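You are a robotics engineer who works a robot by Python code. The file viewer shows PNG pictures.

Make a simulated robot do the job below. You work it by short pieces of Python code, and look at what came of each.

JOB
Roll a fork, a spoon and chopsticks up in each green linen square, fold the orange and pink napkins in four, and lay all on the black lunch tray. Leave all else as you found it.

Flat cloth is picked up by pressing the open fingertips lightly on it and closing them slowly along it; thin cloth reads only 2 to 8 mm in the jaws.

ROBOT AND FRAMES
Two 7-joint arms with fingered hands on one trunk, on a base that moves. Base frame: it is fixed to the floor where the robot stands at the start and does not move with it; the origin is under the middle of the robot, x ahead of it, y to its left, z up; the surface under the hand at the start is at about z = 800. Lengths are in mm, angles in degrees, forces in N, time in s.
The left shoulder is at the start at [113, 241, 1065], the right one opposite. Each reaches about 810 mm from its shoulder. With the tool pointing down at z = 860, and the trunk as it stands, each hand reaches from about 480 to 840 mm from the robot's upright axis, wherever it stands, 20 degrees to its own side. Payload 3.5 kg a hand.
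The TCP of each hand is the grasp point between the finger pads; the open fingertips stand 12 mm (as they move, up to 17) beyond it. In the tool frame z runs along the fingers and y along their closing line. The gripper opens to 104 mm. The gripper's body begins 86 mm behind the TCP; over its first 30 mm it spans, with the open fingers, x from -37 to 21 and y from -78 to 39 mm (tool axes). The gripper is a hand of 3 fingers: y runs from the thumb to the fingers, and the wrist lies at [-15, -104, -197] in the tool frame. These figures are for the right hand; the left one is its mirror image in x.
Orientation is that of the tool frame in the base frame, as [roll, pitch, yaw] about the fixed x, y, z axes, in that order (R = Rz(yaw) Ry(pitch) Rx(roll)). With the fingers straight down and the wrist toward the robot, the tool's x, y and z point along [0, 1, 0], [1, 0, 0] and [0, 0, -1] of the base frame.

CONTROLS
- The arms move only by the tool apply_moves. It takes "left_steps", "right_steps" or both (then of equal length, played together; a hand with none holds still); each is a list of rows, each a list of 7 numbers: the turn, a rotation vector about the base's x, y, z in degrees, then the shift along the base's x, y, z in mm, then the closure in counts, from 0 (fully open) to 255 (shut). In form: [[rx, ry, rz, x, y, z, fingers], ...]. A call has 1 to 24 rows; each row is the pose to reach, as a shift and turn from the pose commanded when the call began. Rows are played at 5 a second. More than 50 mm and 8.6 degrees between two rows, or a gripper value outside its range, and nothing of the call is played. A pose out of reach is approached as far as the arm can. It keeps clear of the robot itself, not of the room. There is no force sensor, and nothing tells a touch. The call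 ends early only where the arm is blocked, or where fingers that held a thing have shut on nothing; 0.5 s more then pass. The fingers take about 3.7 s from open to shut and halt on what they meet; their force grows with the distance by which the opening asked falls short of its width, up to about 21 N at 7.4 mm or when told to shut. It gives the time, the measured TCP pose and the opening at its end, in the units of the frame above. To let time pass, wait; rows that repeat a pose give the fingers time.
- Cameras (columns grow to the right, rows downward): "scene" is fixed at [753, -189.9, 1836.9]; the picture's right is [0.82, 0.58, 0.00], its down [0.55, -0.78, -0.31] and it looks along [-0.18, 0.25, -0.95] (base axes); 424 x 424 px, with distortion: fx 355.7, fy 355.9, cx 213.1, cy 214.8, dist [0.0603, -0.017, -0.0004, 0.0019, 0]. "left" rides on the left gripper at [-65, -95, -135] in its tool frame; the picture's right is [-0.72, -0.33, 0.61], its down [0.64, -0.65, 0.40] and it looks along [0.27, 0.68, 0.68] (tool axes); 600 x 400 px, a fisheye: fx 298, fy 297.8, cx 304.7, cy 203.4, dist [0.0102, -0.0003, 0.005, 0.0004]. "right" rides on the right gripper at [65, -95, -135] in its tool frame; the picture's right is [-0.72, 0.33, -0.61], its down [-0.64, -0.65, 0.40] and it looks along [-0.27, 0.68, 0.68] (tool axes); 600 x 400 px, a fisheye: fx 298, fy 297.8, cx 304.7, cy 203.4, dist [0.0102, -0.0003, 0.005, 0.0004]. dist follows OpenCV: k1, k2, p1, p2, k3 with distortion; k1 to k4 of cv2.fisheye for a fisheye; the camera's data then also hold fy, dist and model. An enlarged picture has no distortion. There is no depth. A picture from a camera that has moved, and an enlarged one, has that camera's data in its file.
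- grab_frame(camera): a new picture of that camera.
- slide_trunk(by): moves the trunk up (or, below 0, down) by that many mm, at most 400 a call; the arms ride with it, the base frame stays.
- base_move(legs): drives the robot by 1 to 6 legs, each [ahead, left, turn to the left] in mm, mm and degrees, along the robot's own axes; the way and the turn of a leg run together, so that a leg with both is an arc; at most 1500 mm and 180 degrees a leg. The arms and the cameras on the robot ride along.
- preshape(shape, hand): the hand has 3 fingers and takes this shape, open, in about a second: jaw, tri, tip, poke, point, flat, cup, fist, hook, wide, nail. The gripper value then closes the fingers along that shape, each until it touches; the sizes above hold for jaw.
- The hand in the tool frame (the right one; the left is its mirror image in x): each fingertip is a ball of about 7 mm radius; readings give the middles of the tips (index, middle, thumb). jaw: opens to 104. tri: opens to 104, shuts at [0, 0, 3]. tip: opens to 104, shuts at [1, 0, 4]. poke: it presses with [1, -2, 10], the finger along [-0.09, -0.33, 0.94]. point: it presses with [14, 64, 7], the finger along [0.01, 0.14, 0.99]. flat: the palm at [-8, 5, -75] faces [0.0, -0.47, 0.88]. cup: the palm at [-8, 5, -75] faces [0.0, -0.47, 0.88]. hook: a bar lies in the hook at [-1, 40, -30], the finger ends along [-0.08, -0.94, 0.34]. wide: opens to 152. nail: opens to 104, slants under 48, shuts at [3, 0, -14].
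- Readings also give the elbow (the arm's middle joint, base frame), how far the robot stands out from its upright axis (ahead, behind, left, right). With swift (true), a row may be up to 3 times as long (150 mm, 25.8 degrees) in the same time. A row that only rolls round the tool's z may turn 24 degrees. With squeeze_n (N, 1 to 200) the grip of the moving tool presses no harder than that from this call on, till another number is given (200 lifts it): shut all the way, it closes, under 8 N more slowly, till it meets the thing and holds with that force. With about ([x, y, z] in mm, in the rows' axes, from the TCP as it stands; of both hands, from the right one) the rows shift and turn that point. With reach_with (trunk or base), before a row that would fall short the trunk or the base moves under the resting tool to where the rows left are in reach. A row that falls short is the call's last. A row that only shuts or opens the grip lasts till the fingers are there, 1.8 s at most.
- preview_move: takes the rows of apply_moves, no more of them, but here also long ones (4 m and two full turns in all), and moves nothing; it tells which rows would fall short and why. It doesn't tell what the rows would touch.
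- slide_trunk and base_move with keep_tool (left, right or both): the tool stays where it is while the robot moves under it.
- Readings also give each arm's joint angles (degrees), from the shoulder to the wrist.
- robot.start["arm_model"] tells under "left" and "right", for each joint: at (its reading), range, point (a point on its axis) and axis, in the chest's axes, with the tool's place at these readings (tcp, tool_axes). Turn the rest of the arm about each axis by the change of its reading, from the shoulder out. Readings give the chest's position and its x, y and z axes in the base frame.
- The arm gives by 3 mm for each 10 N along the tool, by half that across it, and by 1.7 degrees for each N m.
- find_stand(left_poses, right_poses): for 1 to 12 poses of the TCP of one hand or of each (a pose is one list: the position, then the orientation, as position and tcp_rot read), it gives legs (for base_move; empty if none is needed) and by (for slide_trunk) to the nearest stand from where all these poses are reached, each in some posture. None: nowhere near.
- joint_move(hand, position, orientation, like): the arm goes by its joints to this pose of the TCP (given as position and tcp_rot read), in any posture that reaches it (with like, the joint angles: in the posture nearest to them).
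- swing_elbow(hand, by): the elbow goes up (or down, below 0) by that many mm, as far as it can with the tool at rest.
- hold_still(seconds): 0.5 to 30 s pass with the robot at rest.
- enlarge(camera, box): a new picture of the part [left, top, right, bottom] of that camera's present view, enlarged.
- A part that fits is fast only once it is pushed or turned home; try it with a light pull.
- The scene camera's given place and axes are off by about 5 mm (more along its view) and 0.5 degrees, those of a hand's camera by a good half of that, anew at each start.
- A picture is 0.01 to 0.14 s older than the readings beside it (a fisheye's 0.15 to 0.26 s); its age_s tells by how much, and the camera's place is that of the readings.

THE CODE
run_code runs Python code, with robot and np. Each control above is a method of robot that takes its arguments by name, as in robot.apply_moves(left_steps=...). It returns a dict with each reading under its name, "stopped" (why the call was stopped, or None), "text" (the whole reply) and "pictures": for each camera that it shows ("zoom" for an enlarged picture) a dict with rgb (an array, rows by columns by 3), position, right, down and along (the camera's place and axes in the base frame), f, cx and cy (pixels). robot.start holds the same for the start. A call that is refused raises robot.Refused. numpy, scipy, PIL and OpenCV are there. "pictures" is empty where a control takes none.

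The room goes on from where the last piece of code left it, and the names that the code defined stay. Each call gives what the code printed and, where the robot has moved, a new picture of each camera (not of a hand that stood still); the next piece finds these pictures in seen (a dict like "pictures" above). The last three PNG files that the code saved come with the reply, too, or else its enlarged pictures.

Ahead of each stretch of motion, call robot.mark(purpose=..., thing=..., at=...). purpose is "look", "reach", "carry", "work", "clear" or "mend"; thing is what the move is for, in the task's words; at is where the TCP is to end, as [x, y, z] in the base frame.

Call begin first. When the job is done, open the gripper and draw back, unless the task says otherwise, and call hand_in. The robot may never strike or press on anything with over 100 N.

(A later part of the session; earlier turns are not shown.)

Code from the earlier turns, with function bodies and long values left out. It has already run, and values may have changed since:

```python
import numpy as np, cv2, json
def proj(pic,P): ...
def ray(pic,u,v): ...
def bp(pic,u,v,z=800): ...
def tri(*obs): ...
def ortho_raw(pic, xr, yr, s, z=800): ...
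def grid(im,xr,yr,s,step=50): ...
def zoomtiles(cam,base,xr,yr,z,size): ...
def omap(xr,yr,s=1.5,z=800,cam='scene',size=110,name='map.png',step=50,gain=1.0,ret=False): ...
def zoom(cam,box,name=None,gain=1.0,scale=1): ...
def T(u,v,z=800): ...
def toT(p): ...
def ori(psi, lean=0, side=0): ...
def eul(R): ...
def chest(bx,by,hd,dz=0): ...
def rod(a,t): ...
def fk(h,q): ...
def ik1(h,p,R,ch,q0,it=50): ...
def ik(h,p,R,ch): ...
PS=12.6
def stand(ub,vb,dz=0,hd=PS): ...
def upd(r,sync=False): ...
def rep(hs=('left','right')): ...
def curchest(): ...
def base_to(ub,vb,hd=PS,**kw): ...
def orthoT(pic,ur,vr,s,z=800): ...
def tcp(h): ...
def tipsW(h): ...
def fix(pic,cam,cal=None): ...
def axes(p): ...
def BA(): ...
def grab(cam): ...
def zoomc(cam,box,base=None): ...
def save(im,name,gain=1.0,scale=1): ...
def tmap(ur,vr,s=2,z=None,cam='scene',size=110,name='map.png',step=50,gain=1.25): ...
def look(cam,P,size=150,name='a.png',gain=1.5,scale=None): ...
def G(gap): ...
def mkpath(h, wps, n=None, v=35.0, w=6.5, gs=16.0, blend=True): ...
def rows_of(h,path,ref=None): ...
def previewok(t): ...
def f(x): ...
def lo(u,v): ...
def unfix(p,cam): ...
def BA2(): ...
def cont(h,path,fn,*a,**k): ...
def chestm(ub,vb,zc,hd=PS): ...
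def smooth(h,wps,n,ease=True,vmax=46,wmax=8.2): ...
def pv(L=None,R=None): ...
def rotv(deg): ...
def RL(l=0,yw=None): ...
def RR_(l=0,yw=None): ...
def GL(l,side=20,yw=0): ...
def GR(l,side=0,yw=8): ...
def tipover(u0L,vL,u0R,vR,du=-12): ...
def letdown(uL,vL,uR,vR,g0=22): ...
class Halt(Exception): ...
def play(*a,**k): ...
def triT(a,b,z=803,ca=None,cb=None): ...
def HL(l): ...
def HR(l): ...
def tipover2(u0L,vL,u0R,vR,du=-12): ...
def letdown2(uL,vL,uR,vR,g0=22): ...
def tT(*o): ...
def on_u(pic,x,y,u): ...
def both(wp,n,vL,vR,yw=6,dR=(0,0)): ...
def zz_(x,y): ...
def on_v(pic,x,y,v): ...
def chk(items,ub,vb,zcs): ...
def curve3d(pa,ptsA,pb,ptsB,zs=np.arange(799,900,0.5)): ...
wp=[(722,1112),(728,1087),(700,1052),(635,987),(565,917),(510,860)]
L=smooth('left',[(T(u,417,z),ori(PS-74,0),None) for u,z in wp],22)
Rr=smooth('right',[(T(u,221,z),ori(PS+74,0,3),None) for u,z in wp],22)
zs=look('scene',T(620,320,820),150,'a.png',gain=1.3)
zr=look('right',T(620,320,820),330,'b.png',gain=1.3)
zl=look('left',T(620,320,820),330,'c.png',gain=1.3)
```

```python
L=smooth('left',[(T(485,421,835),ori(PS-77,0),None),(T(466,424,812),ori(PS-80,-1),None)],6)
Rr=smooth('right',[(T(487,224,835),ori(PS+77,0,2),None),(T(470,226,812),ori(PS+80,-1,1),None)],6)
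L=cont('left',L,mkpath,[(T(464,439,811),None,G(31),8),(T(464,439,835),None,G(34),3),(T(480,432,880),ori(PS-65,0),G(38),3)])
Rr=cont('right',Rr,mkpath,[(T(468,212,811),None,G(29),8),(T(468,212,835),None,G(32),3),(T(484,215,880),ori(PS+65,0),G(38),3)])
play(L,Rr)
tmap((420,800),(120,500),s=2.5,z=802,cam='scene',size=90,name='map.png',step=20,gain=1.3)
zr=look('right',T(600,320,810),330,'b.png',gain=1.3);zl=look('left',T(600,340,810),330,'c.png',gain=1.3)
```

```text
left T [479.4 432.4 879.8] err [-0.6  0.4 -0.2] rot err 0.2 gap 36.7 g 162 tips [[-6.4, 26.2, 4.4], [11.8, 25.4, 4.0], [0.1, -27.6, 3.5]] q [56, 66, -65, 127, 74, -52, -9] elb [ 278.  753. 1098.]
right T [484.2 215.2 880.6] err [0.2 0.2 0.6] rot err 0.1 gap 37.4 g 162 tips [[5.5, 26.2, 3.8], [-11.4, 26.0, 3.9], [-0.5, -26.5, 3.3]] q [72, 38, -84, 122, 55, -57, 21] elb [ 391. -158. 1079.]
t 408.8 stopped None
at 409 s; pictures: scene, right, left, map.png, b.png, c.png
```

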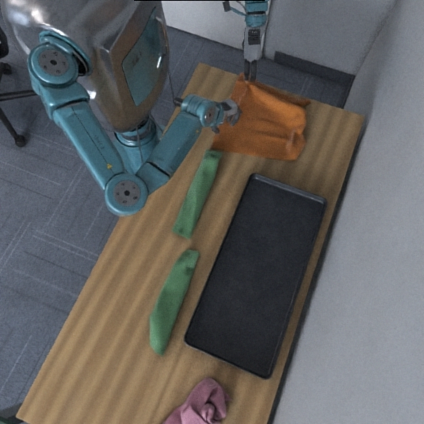

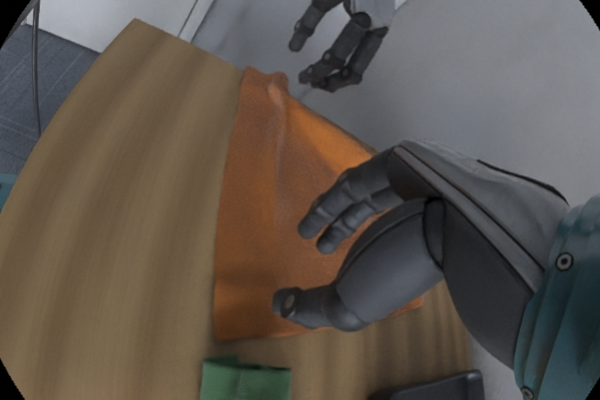

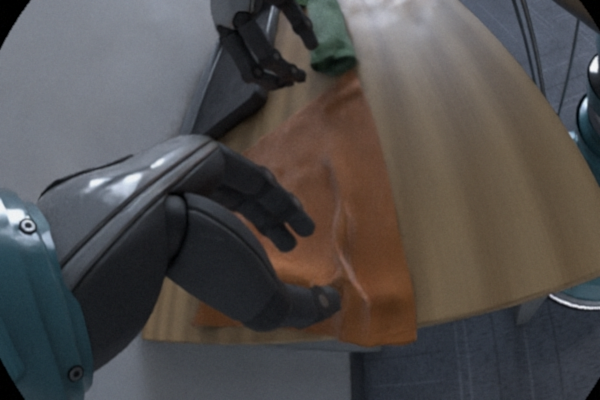

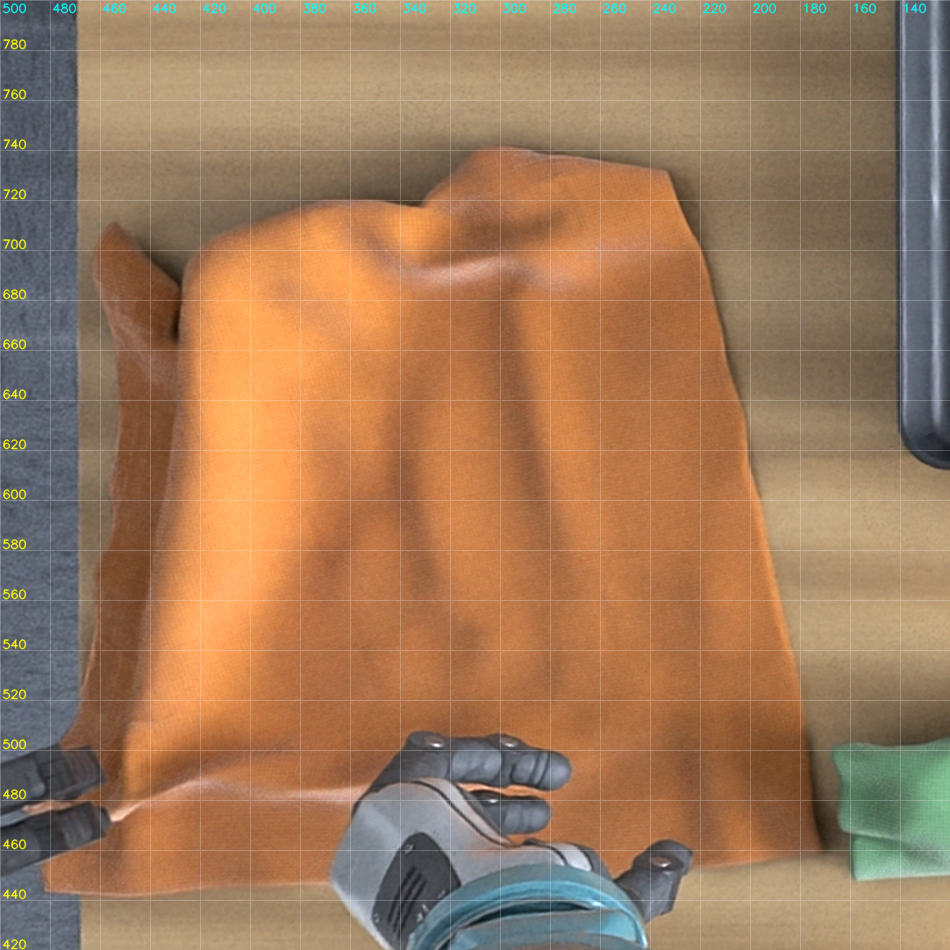

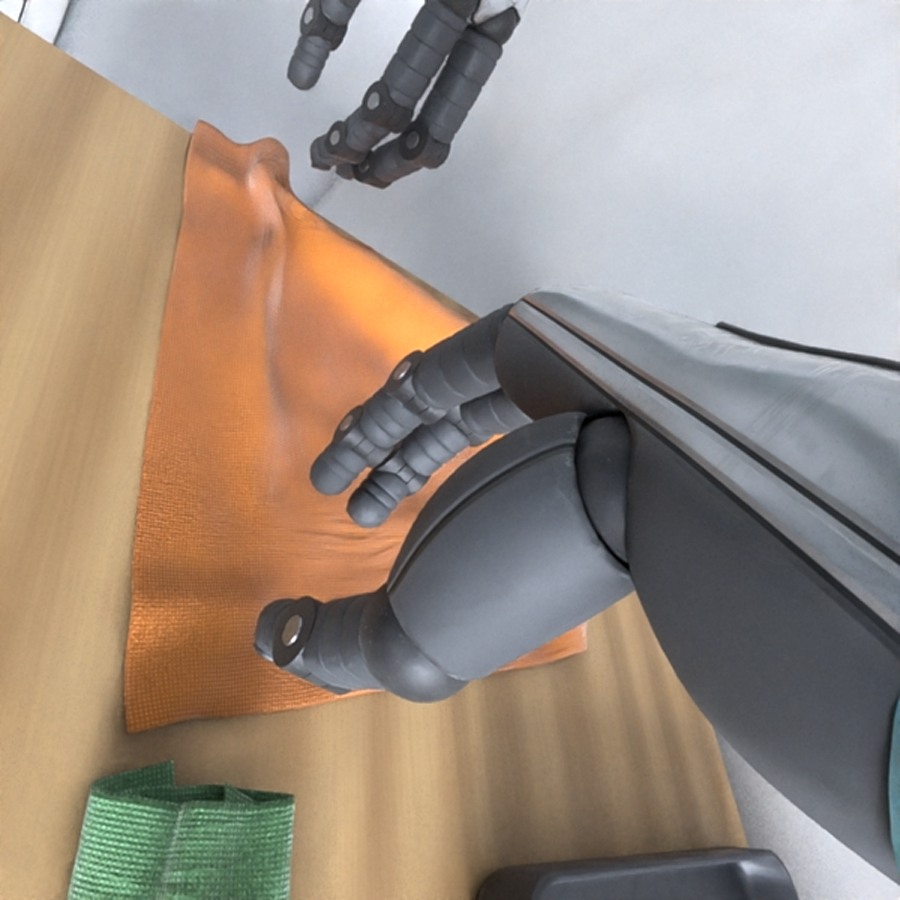

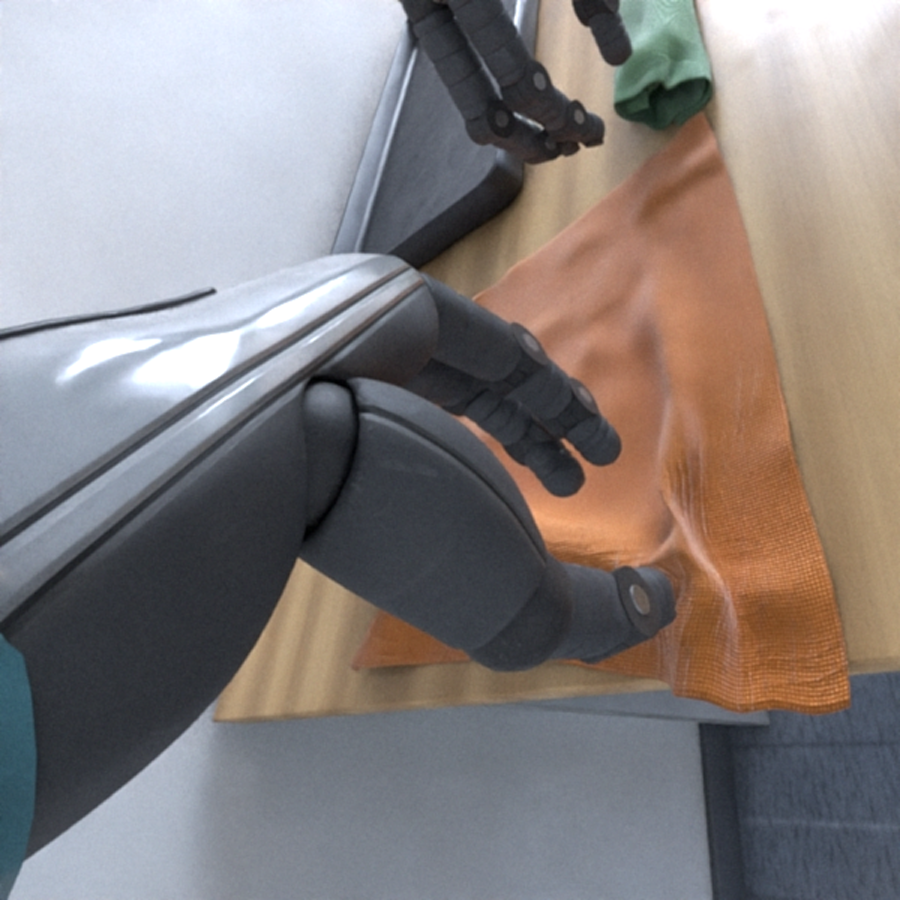

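```python
rep()
```

```text
left T [479.4 432.4 879.8] err [-0.6  0.4 -0.2] rot err 0.2 gap 36.7 g 162 tips [[-6.4, 26.2, 4.4], [11.8, 25.4, 4.0], [0.1, -27.6, 3.5]] q [56, 66, -65, 127, 74, -52, -9] elb [ 278.  753. 1098.]
right T [484.2 215.2 880.6] err [0.2 0.2 0.6] rot err 0.1 gap 37.4 g 162 tips [[5.5, 26.2, 3.8], [-11.4, 26.0, 3.9], [-0.5, -26.5, 3.3]] q [72, 38, -84, 122, 55, -57, 21] elb [ 391. -158. 1079.]
t 408.8 stopped None
at 409 s; pictures: none, as the robot has not moved
```

```python
im=tmap((400,800),(100,520),2,name='a.png',size=110)
p=grab('left'); save(p['rgb'],'b.png',1.3,1.5)
p=grab('right'); save(p['rgb'],'c.png',1.3,1.5)
```

```text
at 409 s; pictures: a.png, b.png, c.png
```

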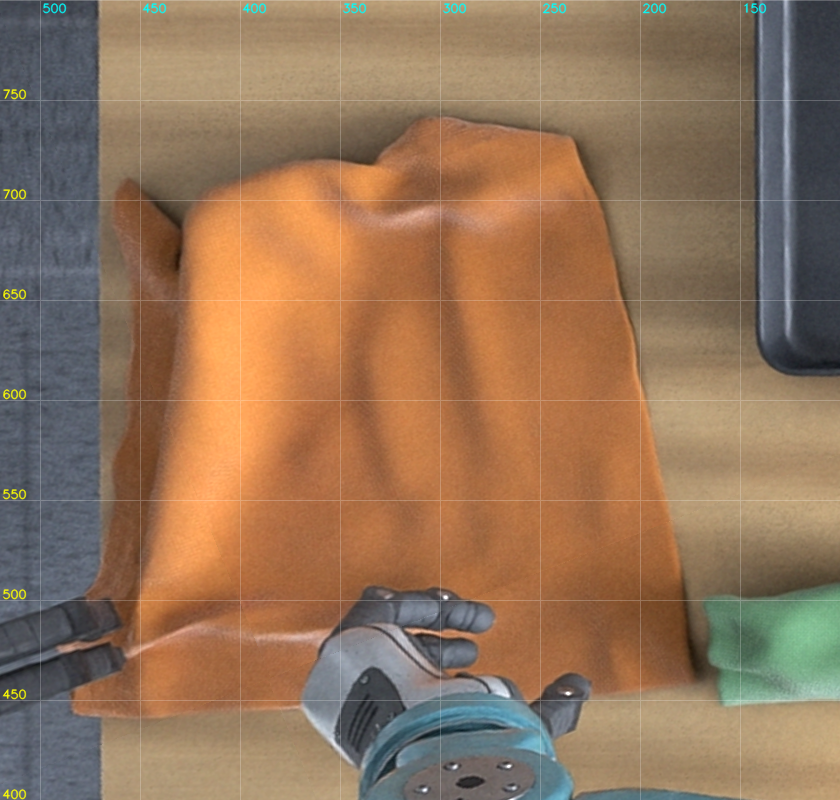

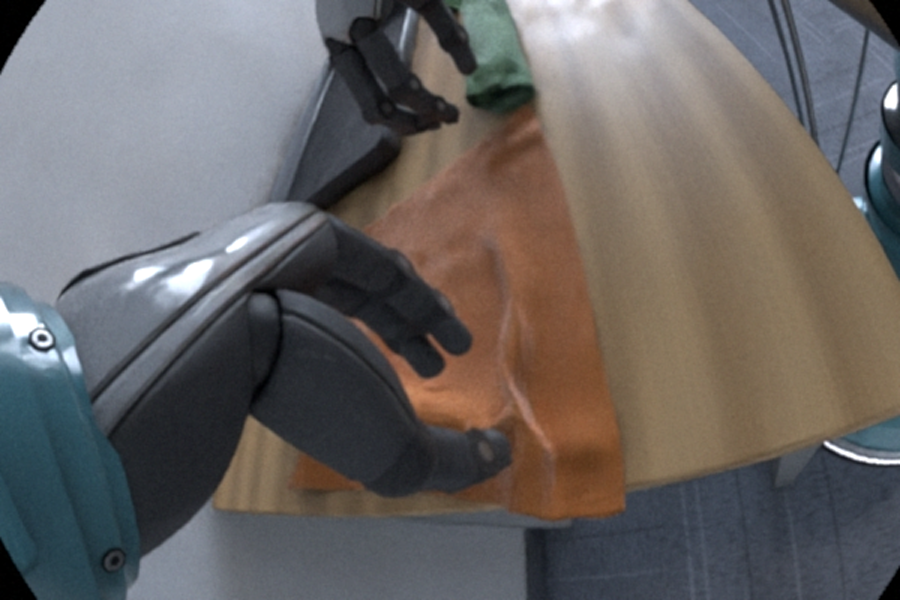

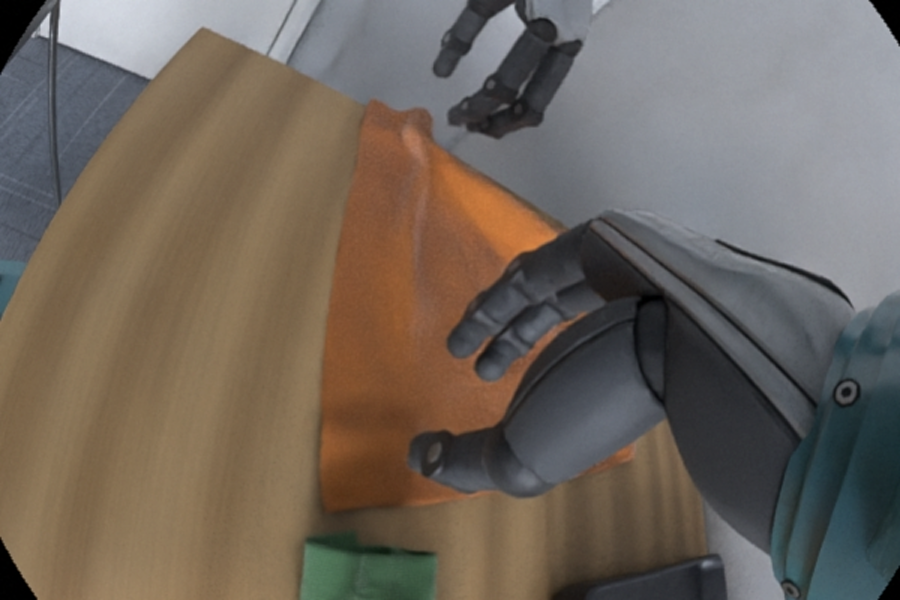

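```python
items=[('left',T(668,448,810),ori(PS-5)),('right',T(690,250,810),ori(PS+13)),('right',T(700,175,810),ori(PS-2)),
       ('left',T(590,445,960),ori(PS-5)),('right',T(595,185,960),ori(PS+5)),('left',T(450,445,815),ori(PS-5)),('right',T(450,185,815),ori(PS+5))]
chk(items,90.3,246.7,[1130,1160,1190,1220])
pS=look('scene',T(660,400,810),90,'a.png',1.3)
pS2=look('scene',T(700,270,810),90,'b.png',1.3)
```

```text
1130 l:e0/m39j4 r:e0/m36j2 r:e0/m38j6 l:e0/m16j4 r:e0/m25j4 l:e73/m0j4 r:e0/m4j4
1160 l:e0/m44j4 r:e0/m34j2 r:e0/m42j6 l:e0/m17j4 r:e0/m27j4 l:e19/m0j4 r:e0/m8j4
1190 l:e0/m50j4 r:e0/m32j2 r:e0/m40j2 l:e0/m20j4 r:e0/m30j4 l:e0/m4j4 r:e0/m14j4
1220 l:e0/m57j4 r:e0/m29j2 r:e0/m37j2 l:e0/m23j4 r:e0/m33j4 l:e0/m10j4 r:e0/m19j4
at 409 s; pictures: a.png, b.png
```

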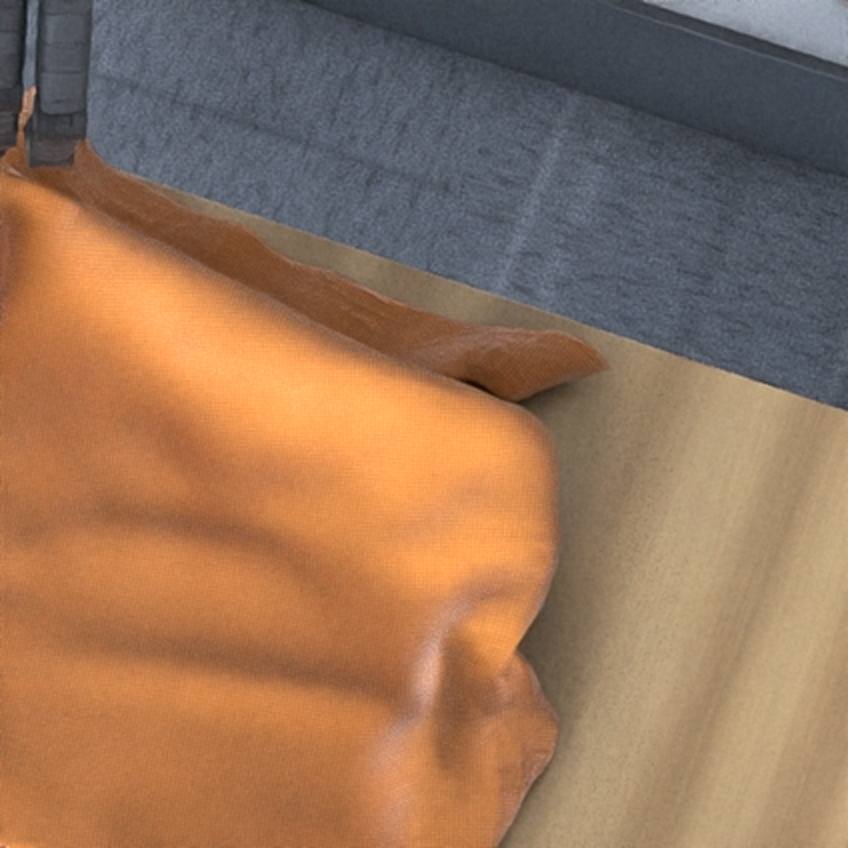

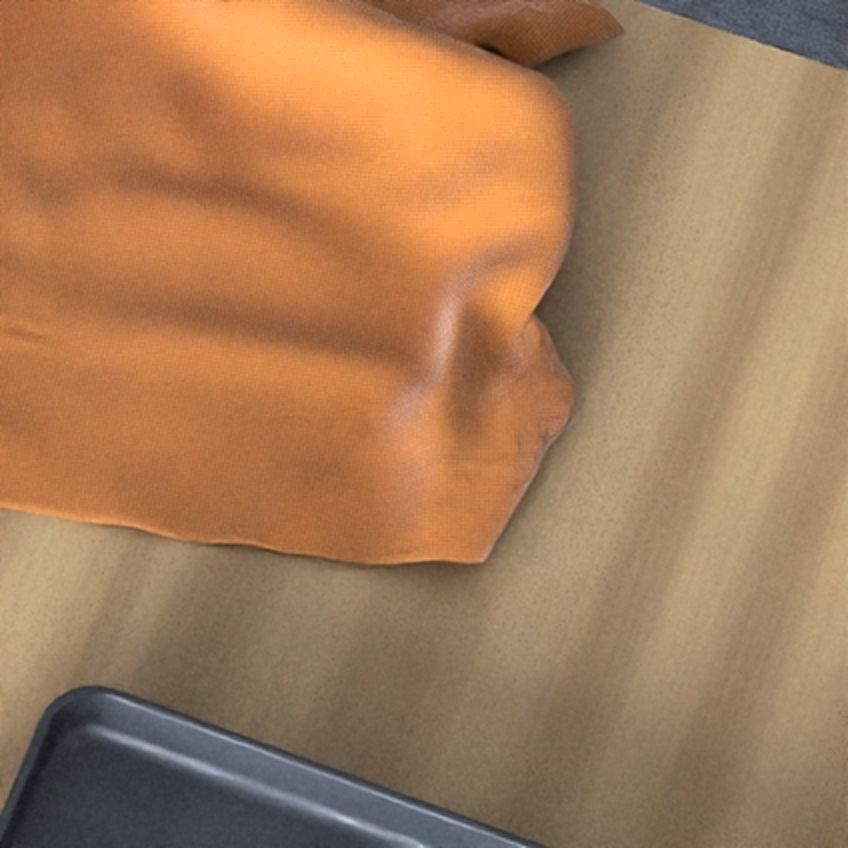

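```python
robot.mark(purpose='reach',thing='far corners of the orange napkin',at=[float(x) for x in T(690,250,810)])
L=smooth('left',[(T(570,440,892),ori(PS-36),G(37)),(T(650,449,885),ori(PS-8),G(37))],10)
Rr=smooth('right',[(T(580,232,892),ori(PS+38),G(37)),(T(680,250,885),ori(PS+13),G(37))],10)
n=max(len(L),len(Rr)); L+=[L[-1]]*(n-len(L)); Rr+=[Rr[-1]]*(n-len(Rr))
play(L,Rr)
pL=look('left',T(680,400,810),300,'a.png',1.4)
pR=look('right',T(700,330,810),300,'b.png',1.4)
```

```text
left T [649.1 449.9 884.7] err [-0.9  0.9 -0.3] rot err 0.2 gap 36.7 g 164 tips [[-6.4, 26.2, 4.4], [11.8, 25.4, 4.0], [0.1, -27.6, 3.5]] q [62, 45, -62, 105, 40, -70, 48] elb [ 357.  684. 1062.]
right T [679.8 250.4 885.9] err [-0.2  0.4  0.9] rot err 0.4 gap 37.4 g 164 tips [[5.5, 26.2, 3.8], [-11.4, 26.0, 3.9], [-0.5, -26.5, 3.3]] q [75, 12, -76, 81, 37, -72, 56] elb [ 440.  -30. 1075.]
t 411.3 stopped None
at 411 s; pictures: scene, right, left, a.png, b.png
```

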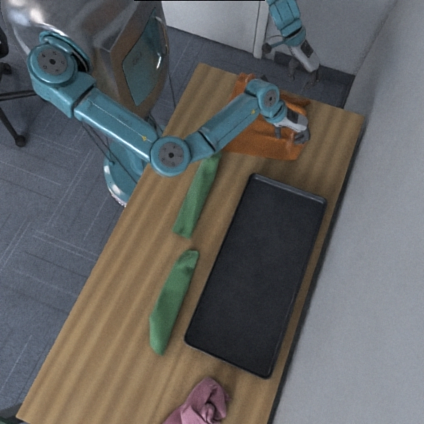

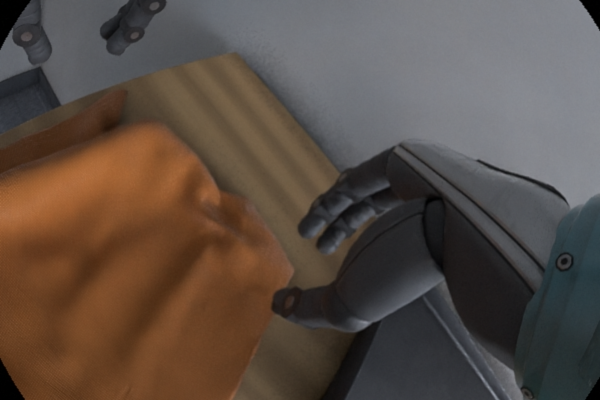

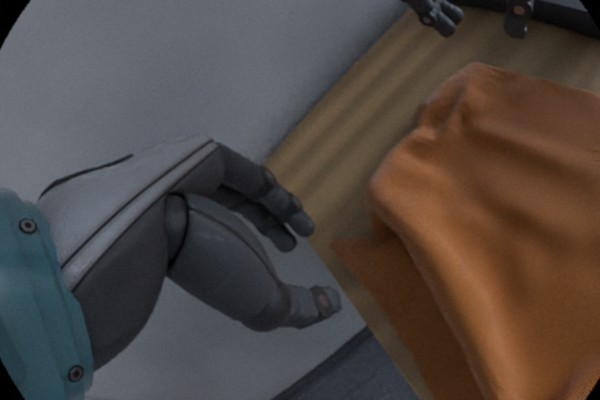

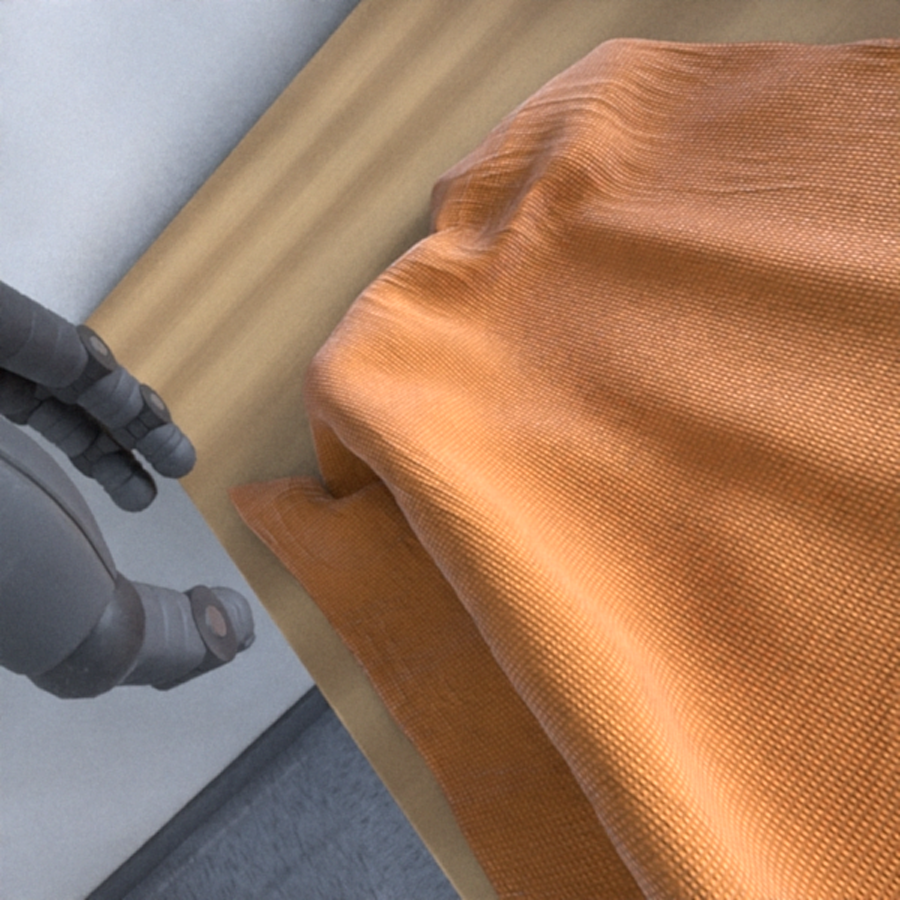

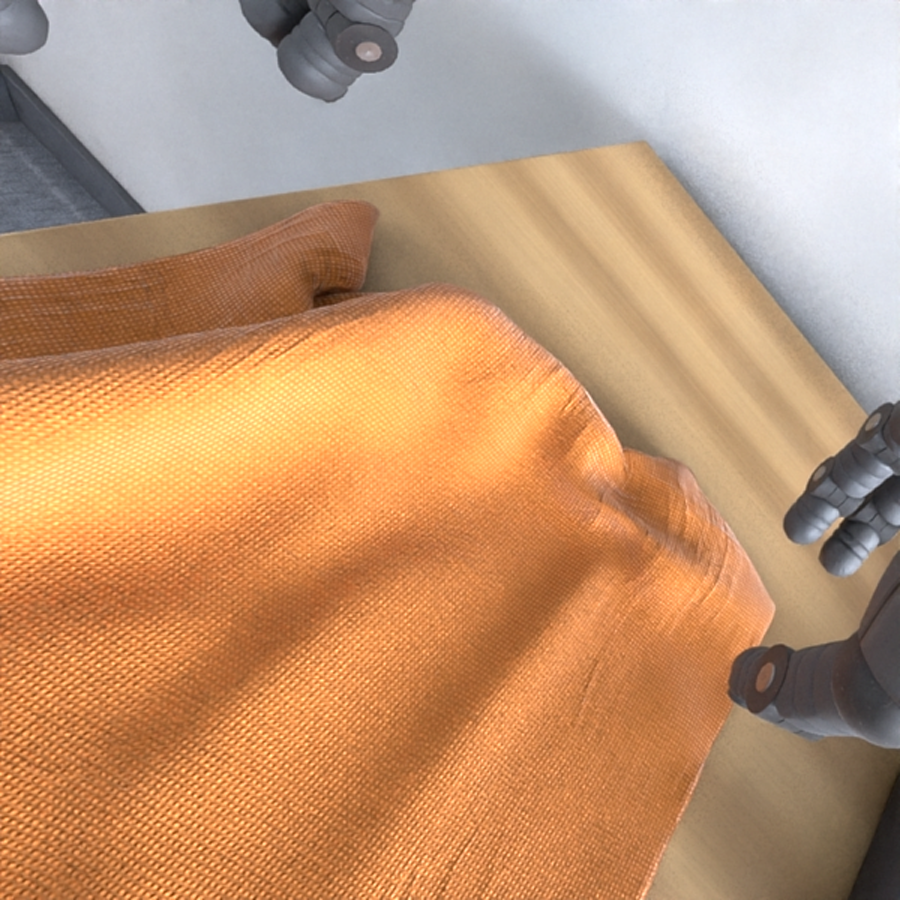

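```python
def sc(p): return p['rgb'].shape[1]/900
k=sc(pL); print(pL['rgb'].shape)
for nm,a,b in [('C',(230,493),(380,212)),('D',(615,40),(775,605)),('notch',(440,232),(625,450)),('crest',(312,370),(445,285)),('valley',(335,497),(318,295))]:
    print(nm,tT((pL,a[0]*k,a[1]*k),(pR,b[0]*k,b[1]*k)))
im=tmap((560,780),(330,490),4,cam='left',size=None,name='a.png',step=20,gain=1.6)
pD=look('right',T(725,250,805),110,'b.png',1.4)
pD2=look('left',T(725,260,805),110,'c.png',1.4)
```

```text
(600, 600, 3)
C (array([712.1, 456.7, 801. ]), [2.3, 2.3])
D (array([722.9, 228.6, 813.8]), [3.2, 3.2])
notch (array([716.4, 321.6, 815.6]), [2.1, 2.1])
crest (array([684.8, 394.6, 847.6]), [0.3, 0.3])
valley (array([665.6, 422.2, 813.6]), [1.0, 1.0])
at 411 s; pictures: a.png, b.png, c.png
```

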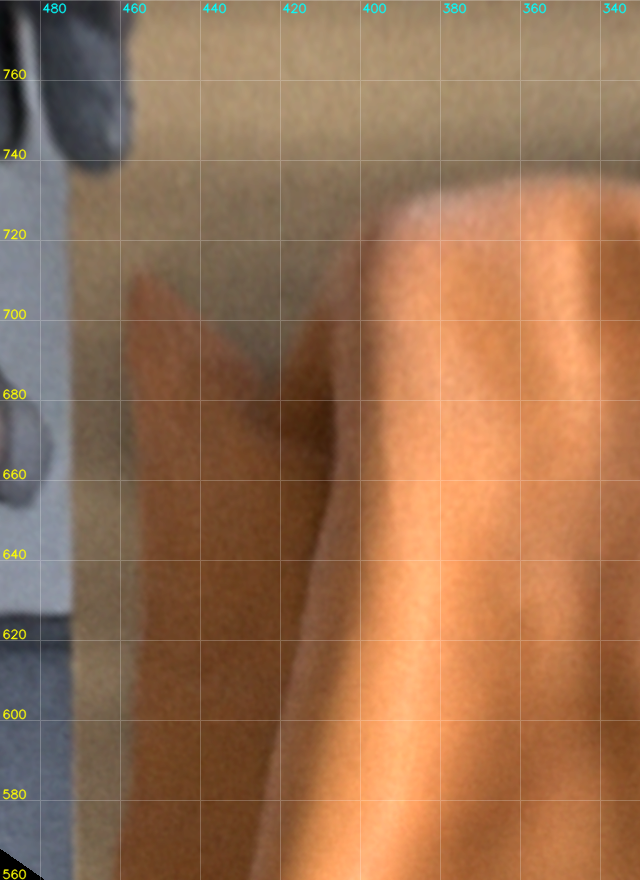

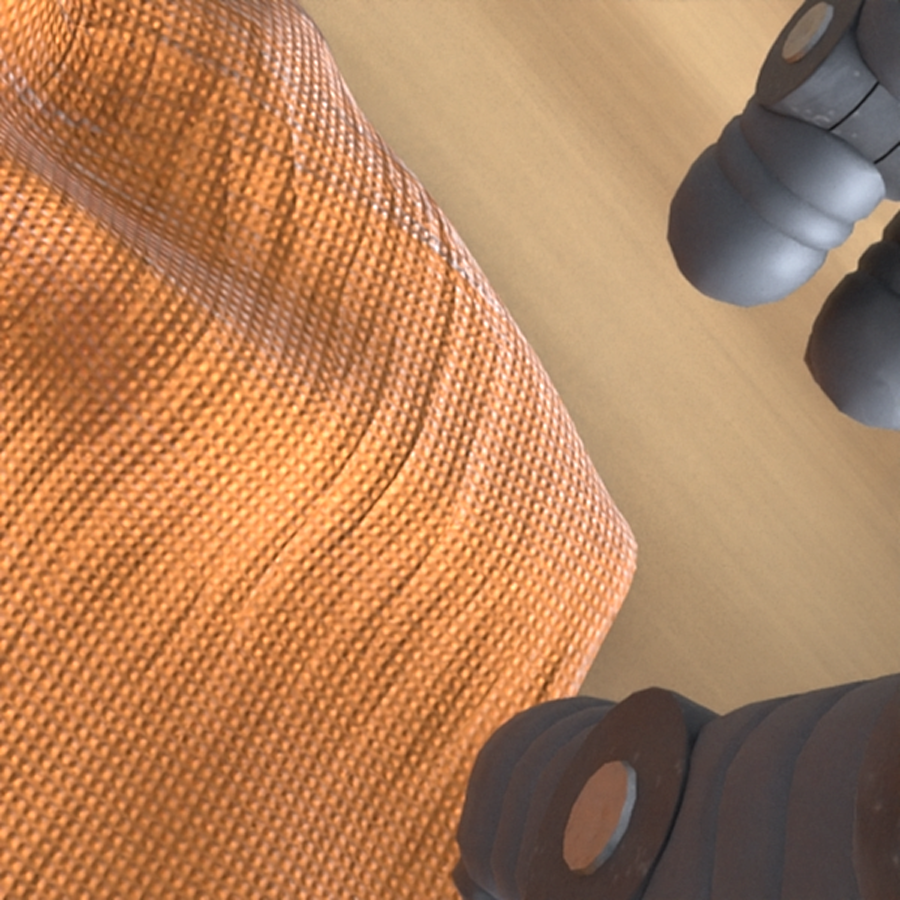

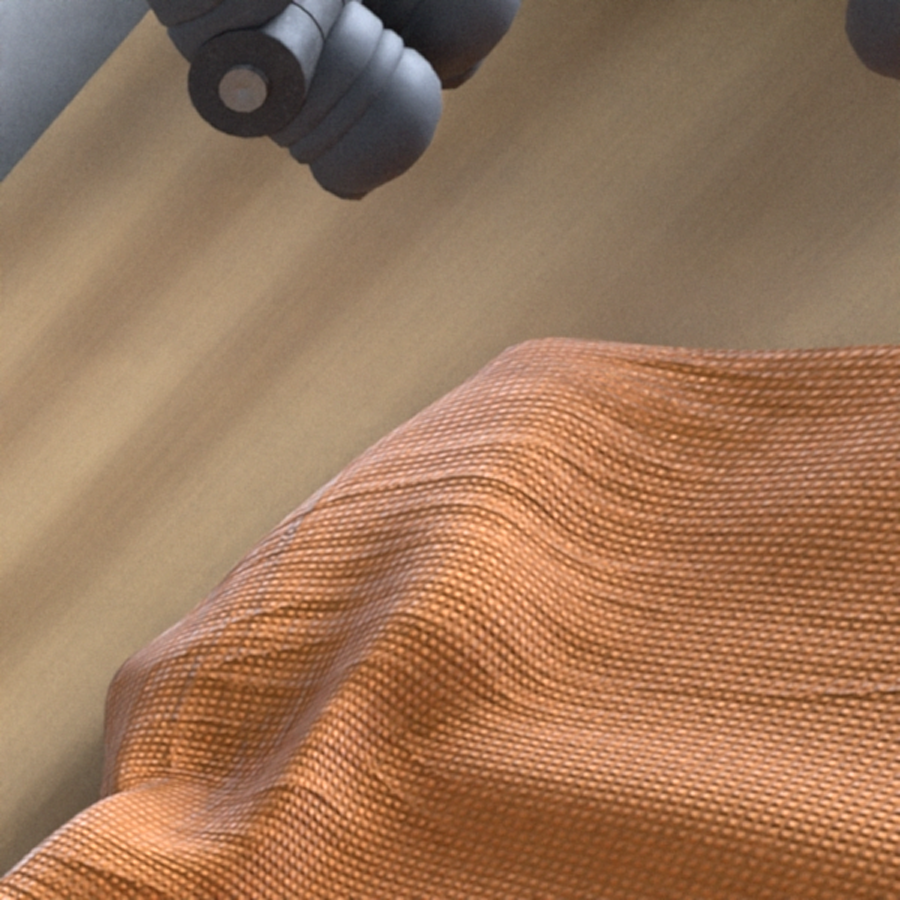

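```python
sb=grab('scene')
for nm,px,P in [('A',(322,511),T(459,172,800)),('B',(370,100),T(443,482,800))]:
    q=proj(sb,P)
    print(nm,tT((p,px[0]/1.5,px[1]/1.5),(sb,q[0],q[1])), np.round(toT(bp(p,px[0]/1.5,px[1]/1.5,801)),1))
pB=look('scene',T(490,450,805),60,'a.png',1.3)
from PIL import Image
im=Image.fromarray(np.clip(p['rgb'].astype(float)*1.4,0,255).astype(np.uint8)).crop((200,40,360,200)).resize((800,800),Image.BICUBIC); im.save('b.png')
pE=look('left',T(600,445,803),200,'c.png',1.7)
```

```text
A (array([461. , 169.3, 807.1]), [0.9, 0.9]) [463.9 170.4 801. ]
B (array([449.9, 461.4, 823.7]), [1.6, 1.6]) [458.9 494.8 801. ]
at 411 s; pictures: a.png, b.png, c.png
```

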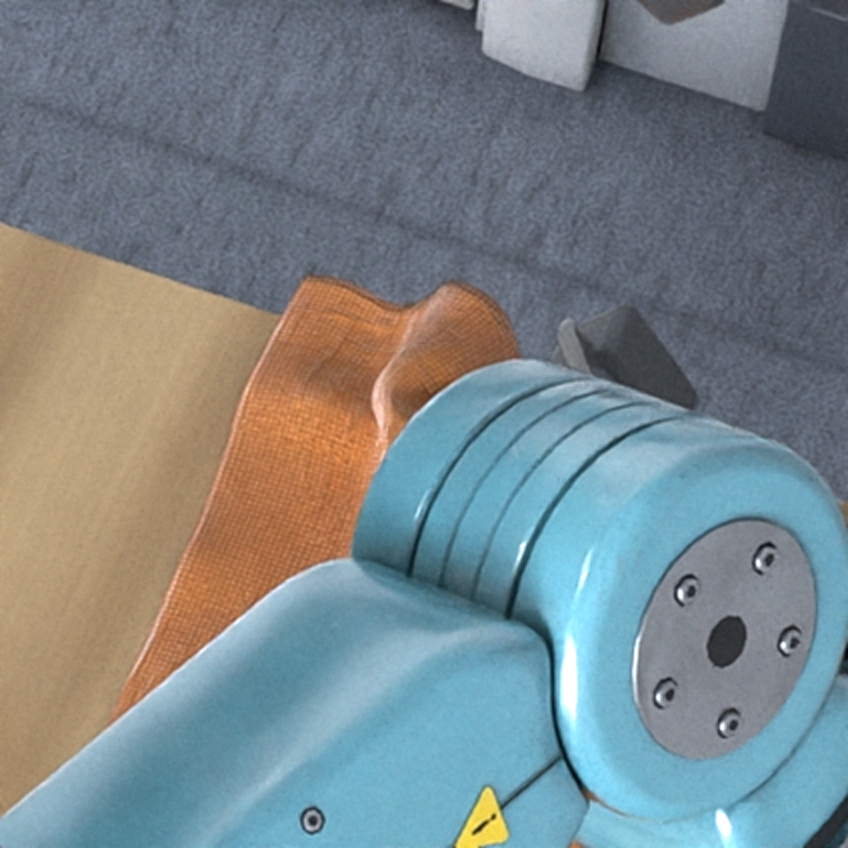

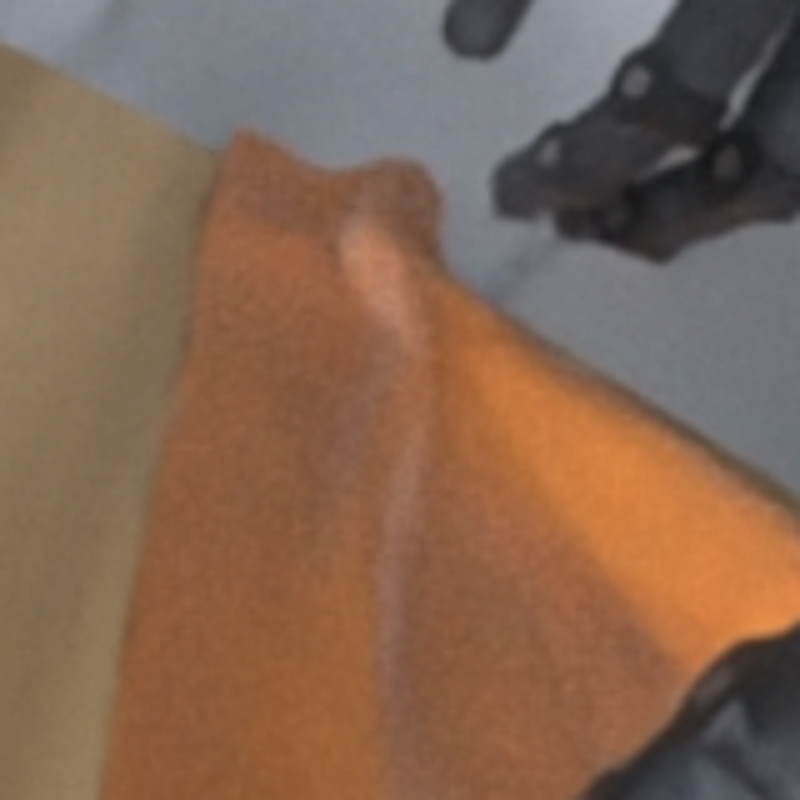

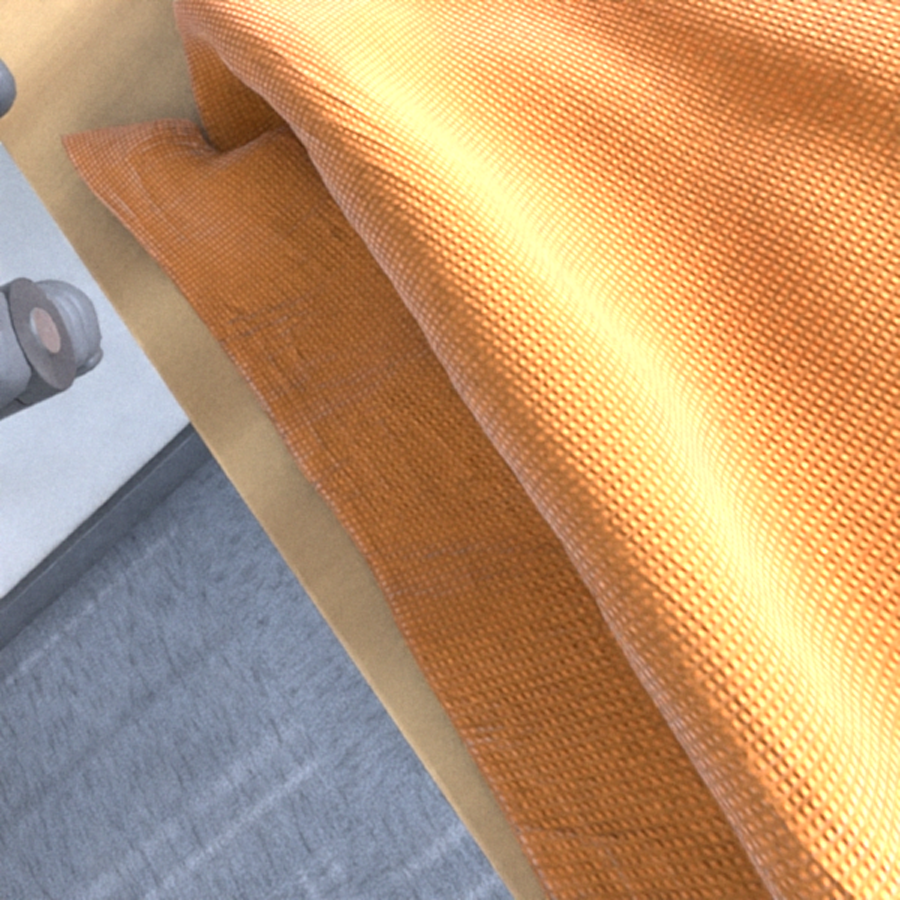

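```python
robot.mark(purpose='reach',thing='middle line of the orange napkin',at=[float(x) for x in T(601,220,808)])
RLo=ori(PS-4,-1); RRo=ori(PS+12,-1)
L=smooth('left',[(T(585,447,865),RLo,G(39)),(T(568,444,828),RLo,G(39))],6)
Rr=smooth('right',[(T(615,226,865),RRo,G(39)),(T(601,220.5,828),RRo,G(39))],6)
n=max(len(L),len(Rr)); L+=[L[-1]]*(n-len(L)); Rr+=[Rr[-1]]*(n-len(Rr))
play(L,Rr)
for h in('left','right'): print(h,np.round([toT(t) for t in tipsW(h)],1))
pL=look('left',T(568,444,805),200,'a.png',1.6)
pR=look('right',T(601,220,805),200,'b.png',1.4)
```

```text
left T [567.  444.4 827.5] err [-1.   0.4 -0.5] rot err 0.2 gap 38.5 g 159 tips [[-5.0, 27.1, 3.4], [11.1, 27.2, 4.0], [0.1, -27.6, 3.5]] q [49, 50, -65, 120, 23, -72, 64] elb [ 311.  702. 1033.]
right T [600.9 220.9 827.5] err [-0.1  0.4 -0.5] rot err 0.4 gap 37.4 g 159 tips [[5.5, 26.2, 3.8], [-11.4, 26.0, 3.9], [-0.5, -26.5, 3.3]] q [66, 22, -83, 101, 25, -75, 69] elb [ 409.  -82. 1036.]
t 412.9 stopped None
left [[593.8 437.6 824.6]
 [594.9 453.7 824. ]
 [539.5 446.3 823.5]]
right [[625.4 231.9 824.2]
 [628.8 215.4 824.1]
 [575.2 214.8 823.6]]
at 413 s; pictures: scene, right, left, a.png, b.png
```

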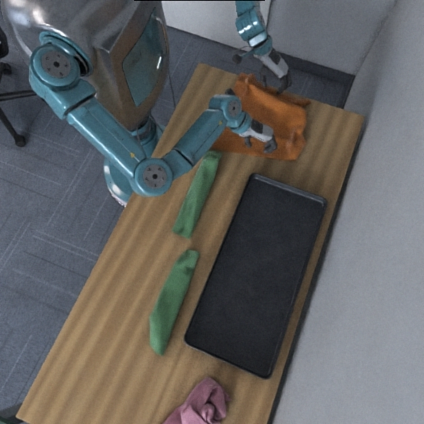

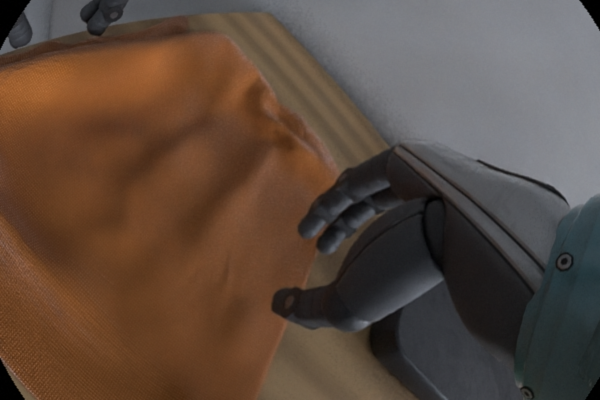

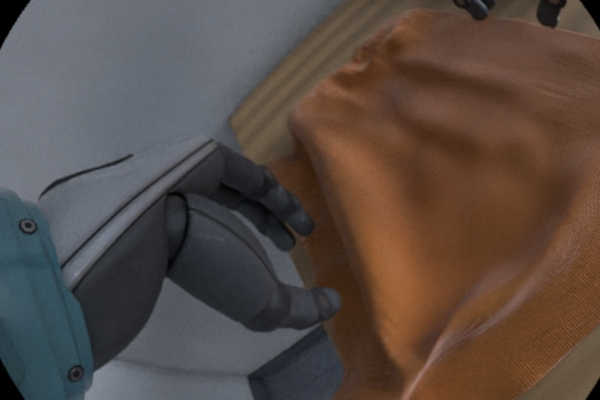

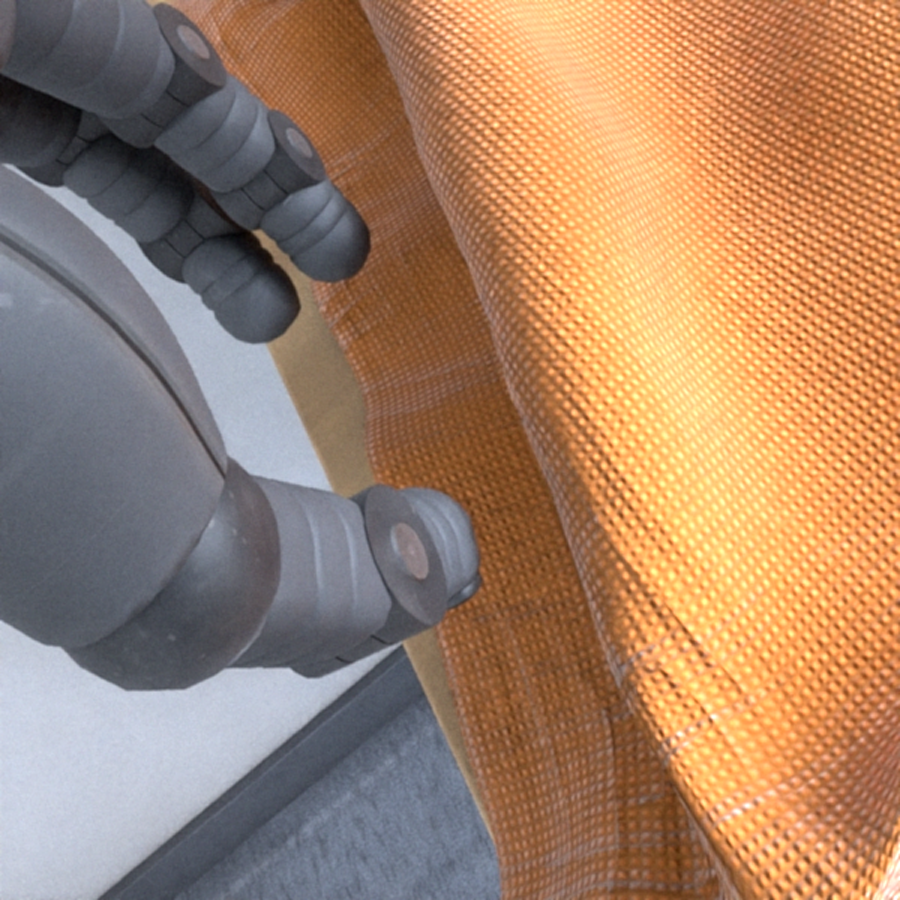

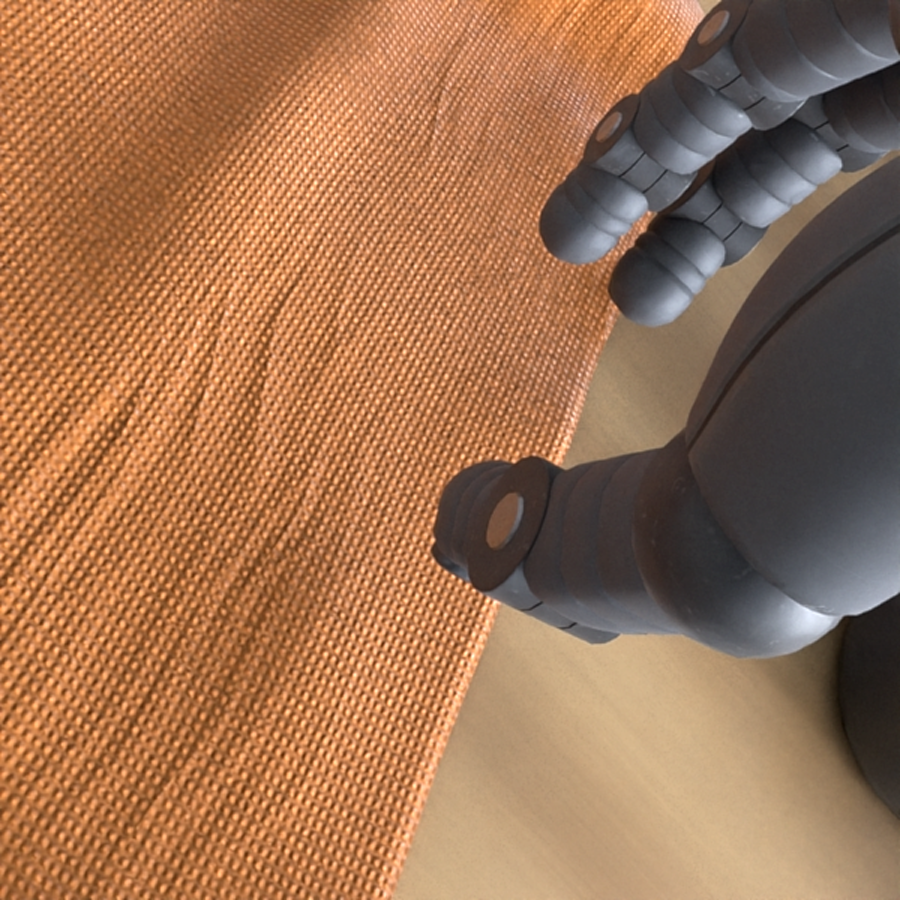

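```python
k=600/900
for a in [(320,300),(365,400),(445,660),(500,860),(600,640),(505,380)]: print('L',np.round(toT(bp(pL,a[0]*k,a[1]*k,803)),1))
for a in [(612,330),(565,455),(492,620),(395,890)]: print('R',np.round(toT(bp(pR,a[0]*k,a[1]*k,803)),1))
```

```text
L [603.1 454.  803. ]
L [578.8 455.1 803. ]
L [533.8 462.7 803. ]
L [508. 468. 803.]
L [522.4 440.1 803. ]
L [563.3 431.6 803. ]
R [636.9 205.3 803. ]
R [608.3 199.6 803. ]
R [576.4 195.1 803. ]
R [539.5 186.7 803. ]
at 413 s; pictures: none, as the robot has not moved
```

```python
L=mkpath('left',[(T(568.5,441.5,815),None,None,2),(T(568.5,441.5,808.5),None,None,2),(None,None,255,12),(None,None,255,1)])
Rr=mkpath('right',[(T(601,218,815),None,None,2),(T(601,218,808.5),None,None,2),(None,None,255,12),(None,None,255,1)])
play(L,Rr,squeeze_n=18)
robot.mark(purpose='work',thing='fold the orange napkin in half',at=[float(x) for x in T(590,195,975)])
L=smooth('left',[(T(572,443,835),None,None),(T(578,446,870),ori(PS-5,-1),None)],6)
Rr=smooth('right',[(T(600,216,835),None,None),(T(594,205,870),ori(PS+8,-1),None)],6)
play(L,Rr)
pS=look('scene',T(590,320,830),130,'a.png',1.3)
```

```text
left T [568.6 442.  811.5] err [0.1 0.5 3. ] rot err 0.4 gap 5.8 g 255 tips [[-6.4, 9.5, 2.8], [11.5, 6.0, 2.5], [-0.9, -4.1, 0.6]] q [47, 49, -66, 118, 21, -70, 64] elb [ 309.  698. 1025.]
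right T [601.4 218.1 810.7] err [0.4 0.1 2.2] rot err 0.4 gap 8.6 g 255 tips [[6.2, 9.2, 2.7], [-10.9, 10.0, 3.0], [0.4, -5.1, 0.3]] q [64, 23, -83, 99, 23, -72, 69] elb [ 404.  -82. 1028.]
t 418.7 stopped None
left T [577.3 446.4 869.8] err [-0.7  0.4 -0.2] rot err 0.3 gap 5.4 g 255 tips [[-7.8, 10.0, 3.0], [10.2, 6.0, 1.2], [-0.9, -4.1, 0.6]] q [54, 51, -63, 122, 30, -76, 61] elb [ 322.  706. 1051.]
right T [593.6 204.8 870.4] err [-0.4 -0.2  0.4] rot err 0.1 gap 8.3 g 255 tips [[6.2, 9.2, 2.7], [-10.9, 10.0, 3.0], [0.4, -5.1, 0.3]] q [69, 25, -80, 108, 28, -83, 72] elb [ 412.  -94. 1052.]
t 420.3 stopped None
at 420 s; pictures: scene, right, left, a.png
```

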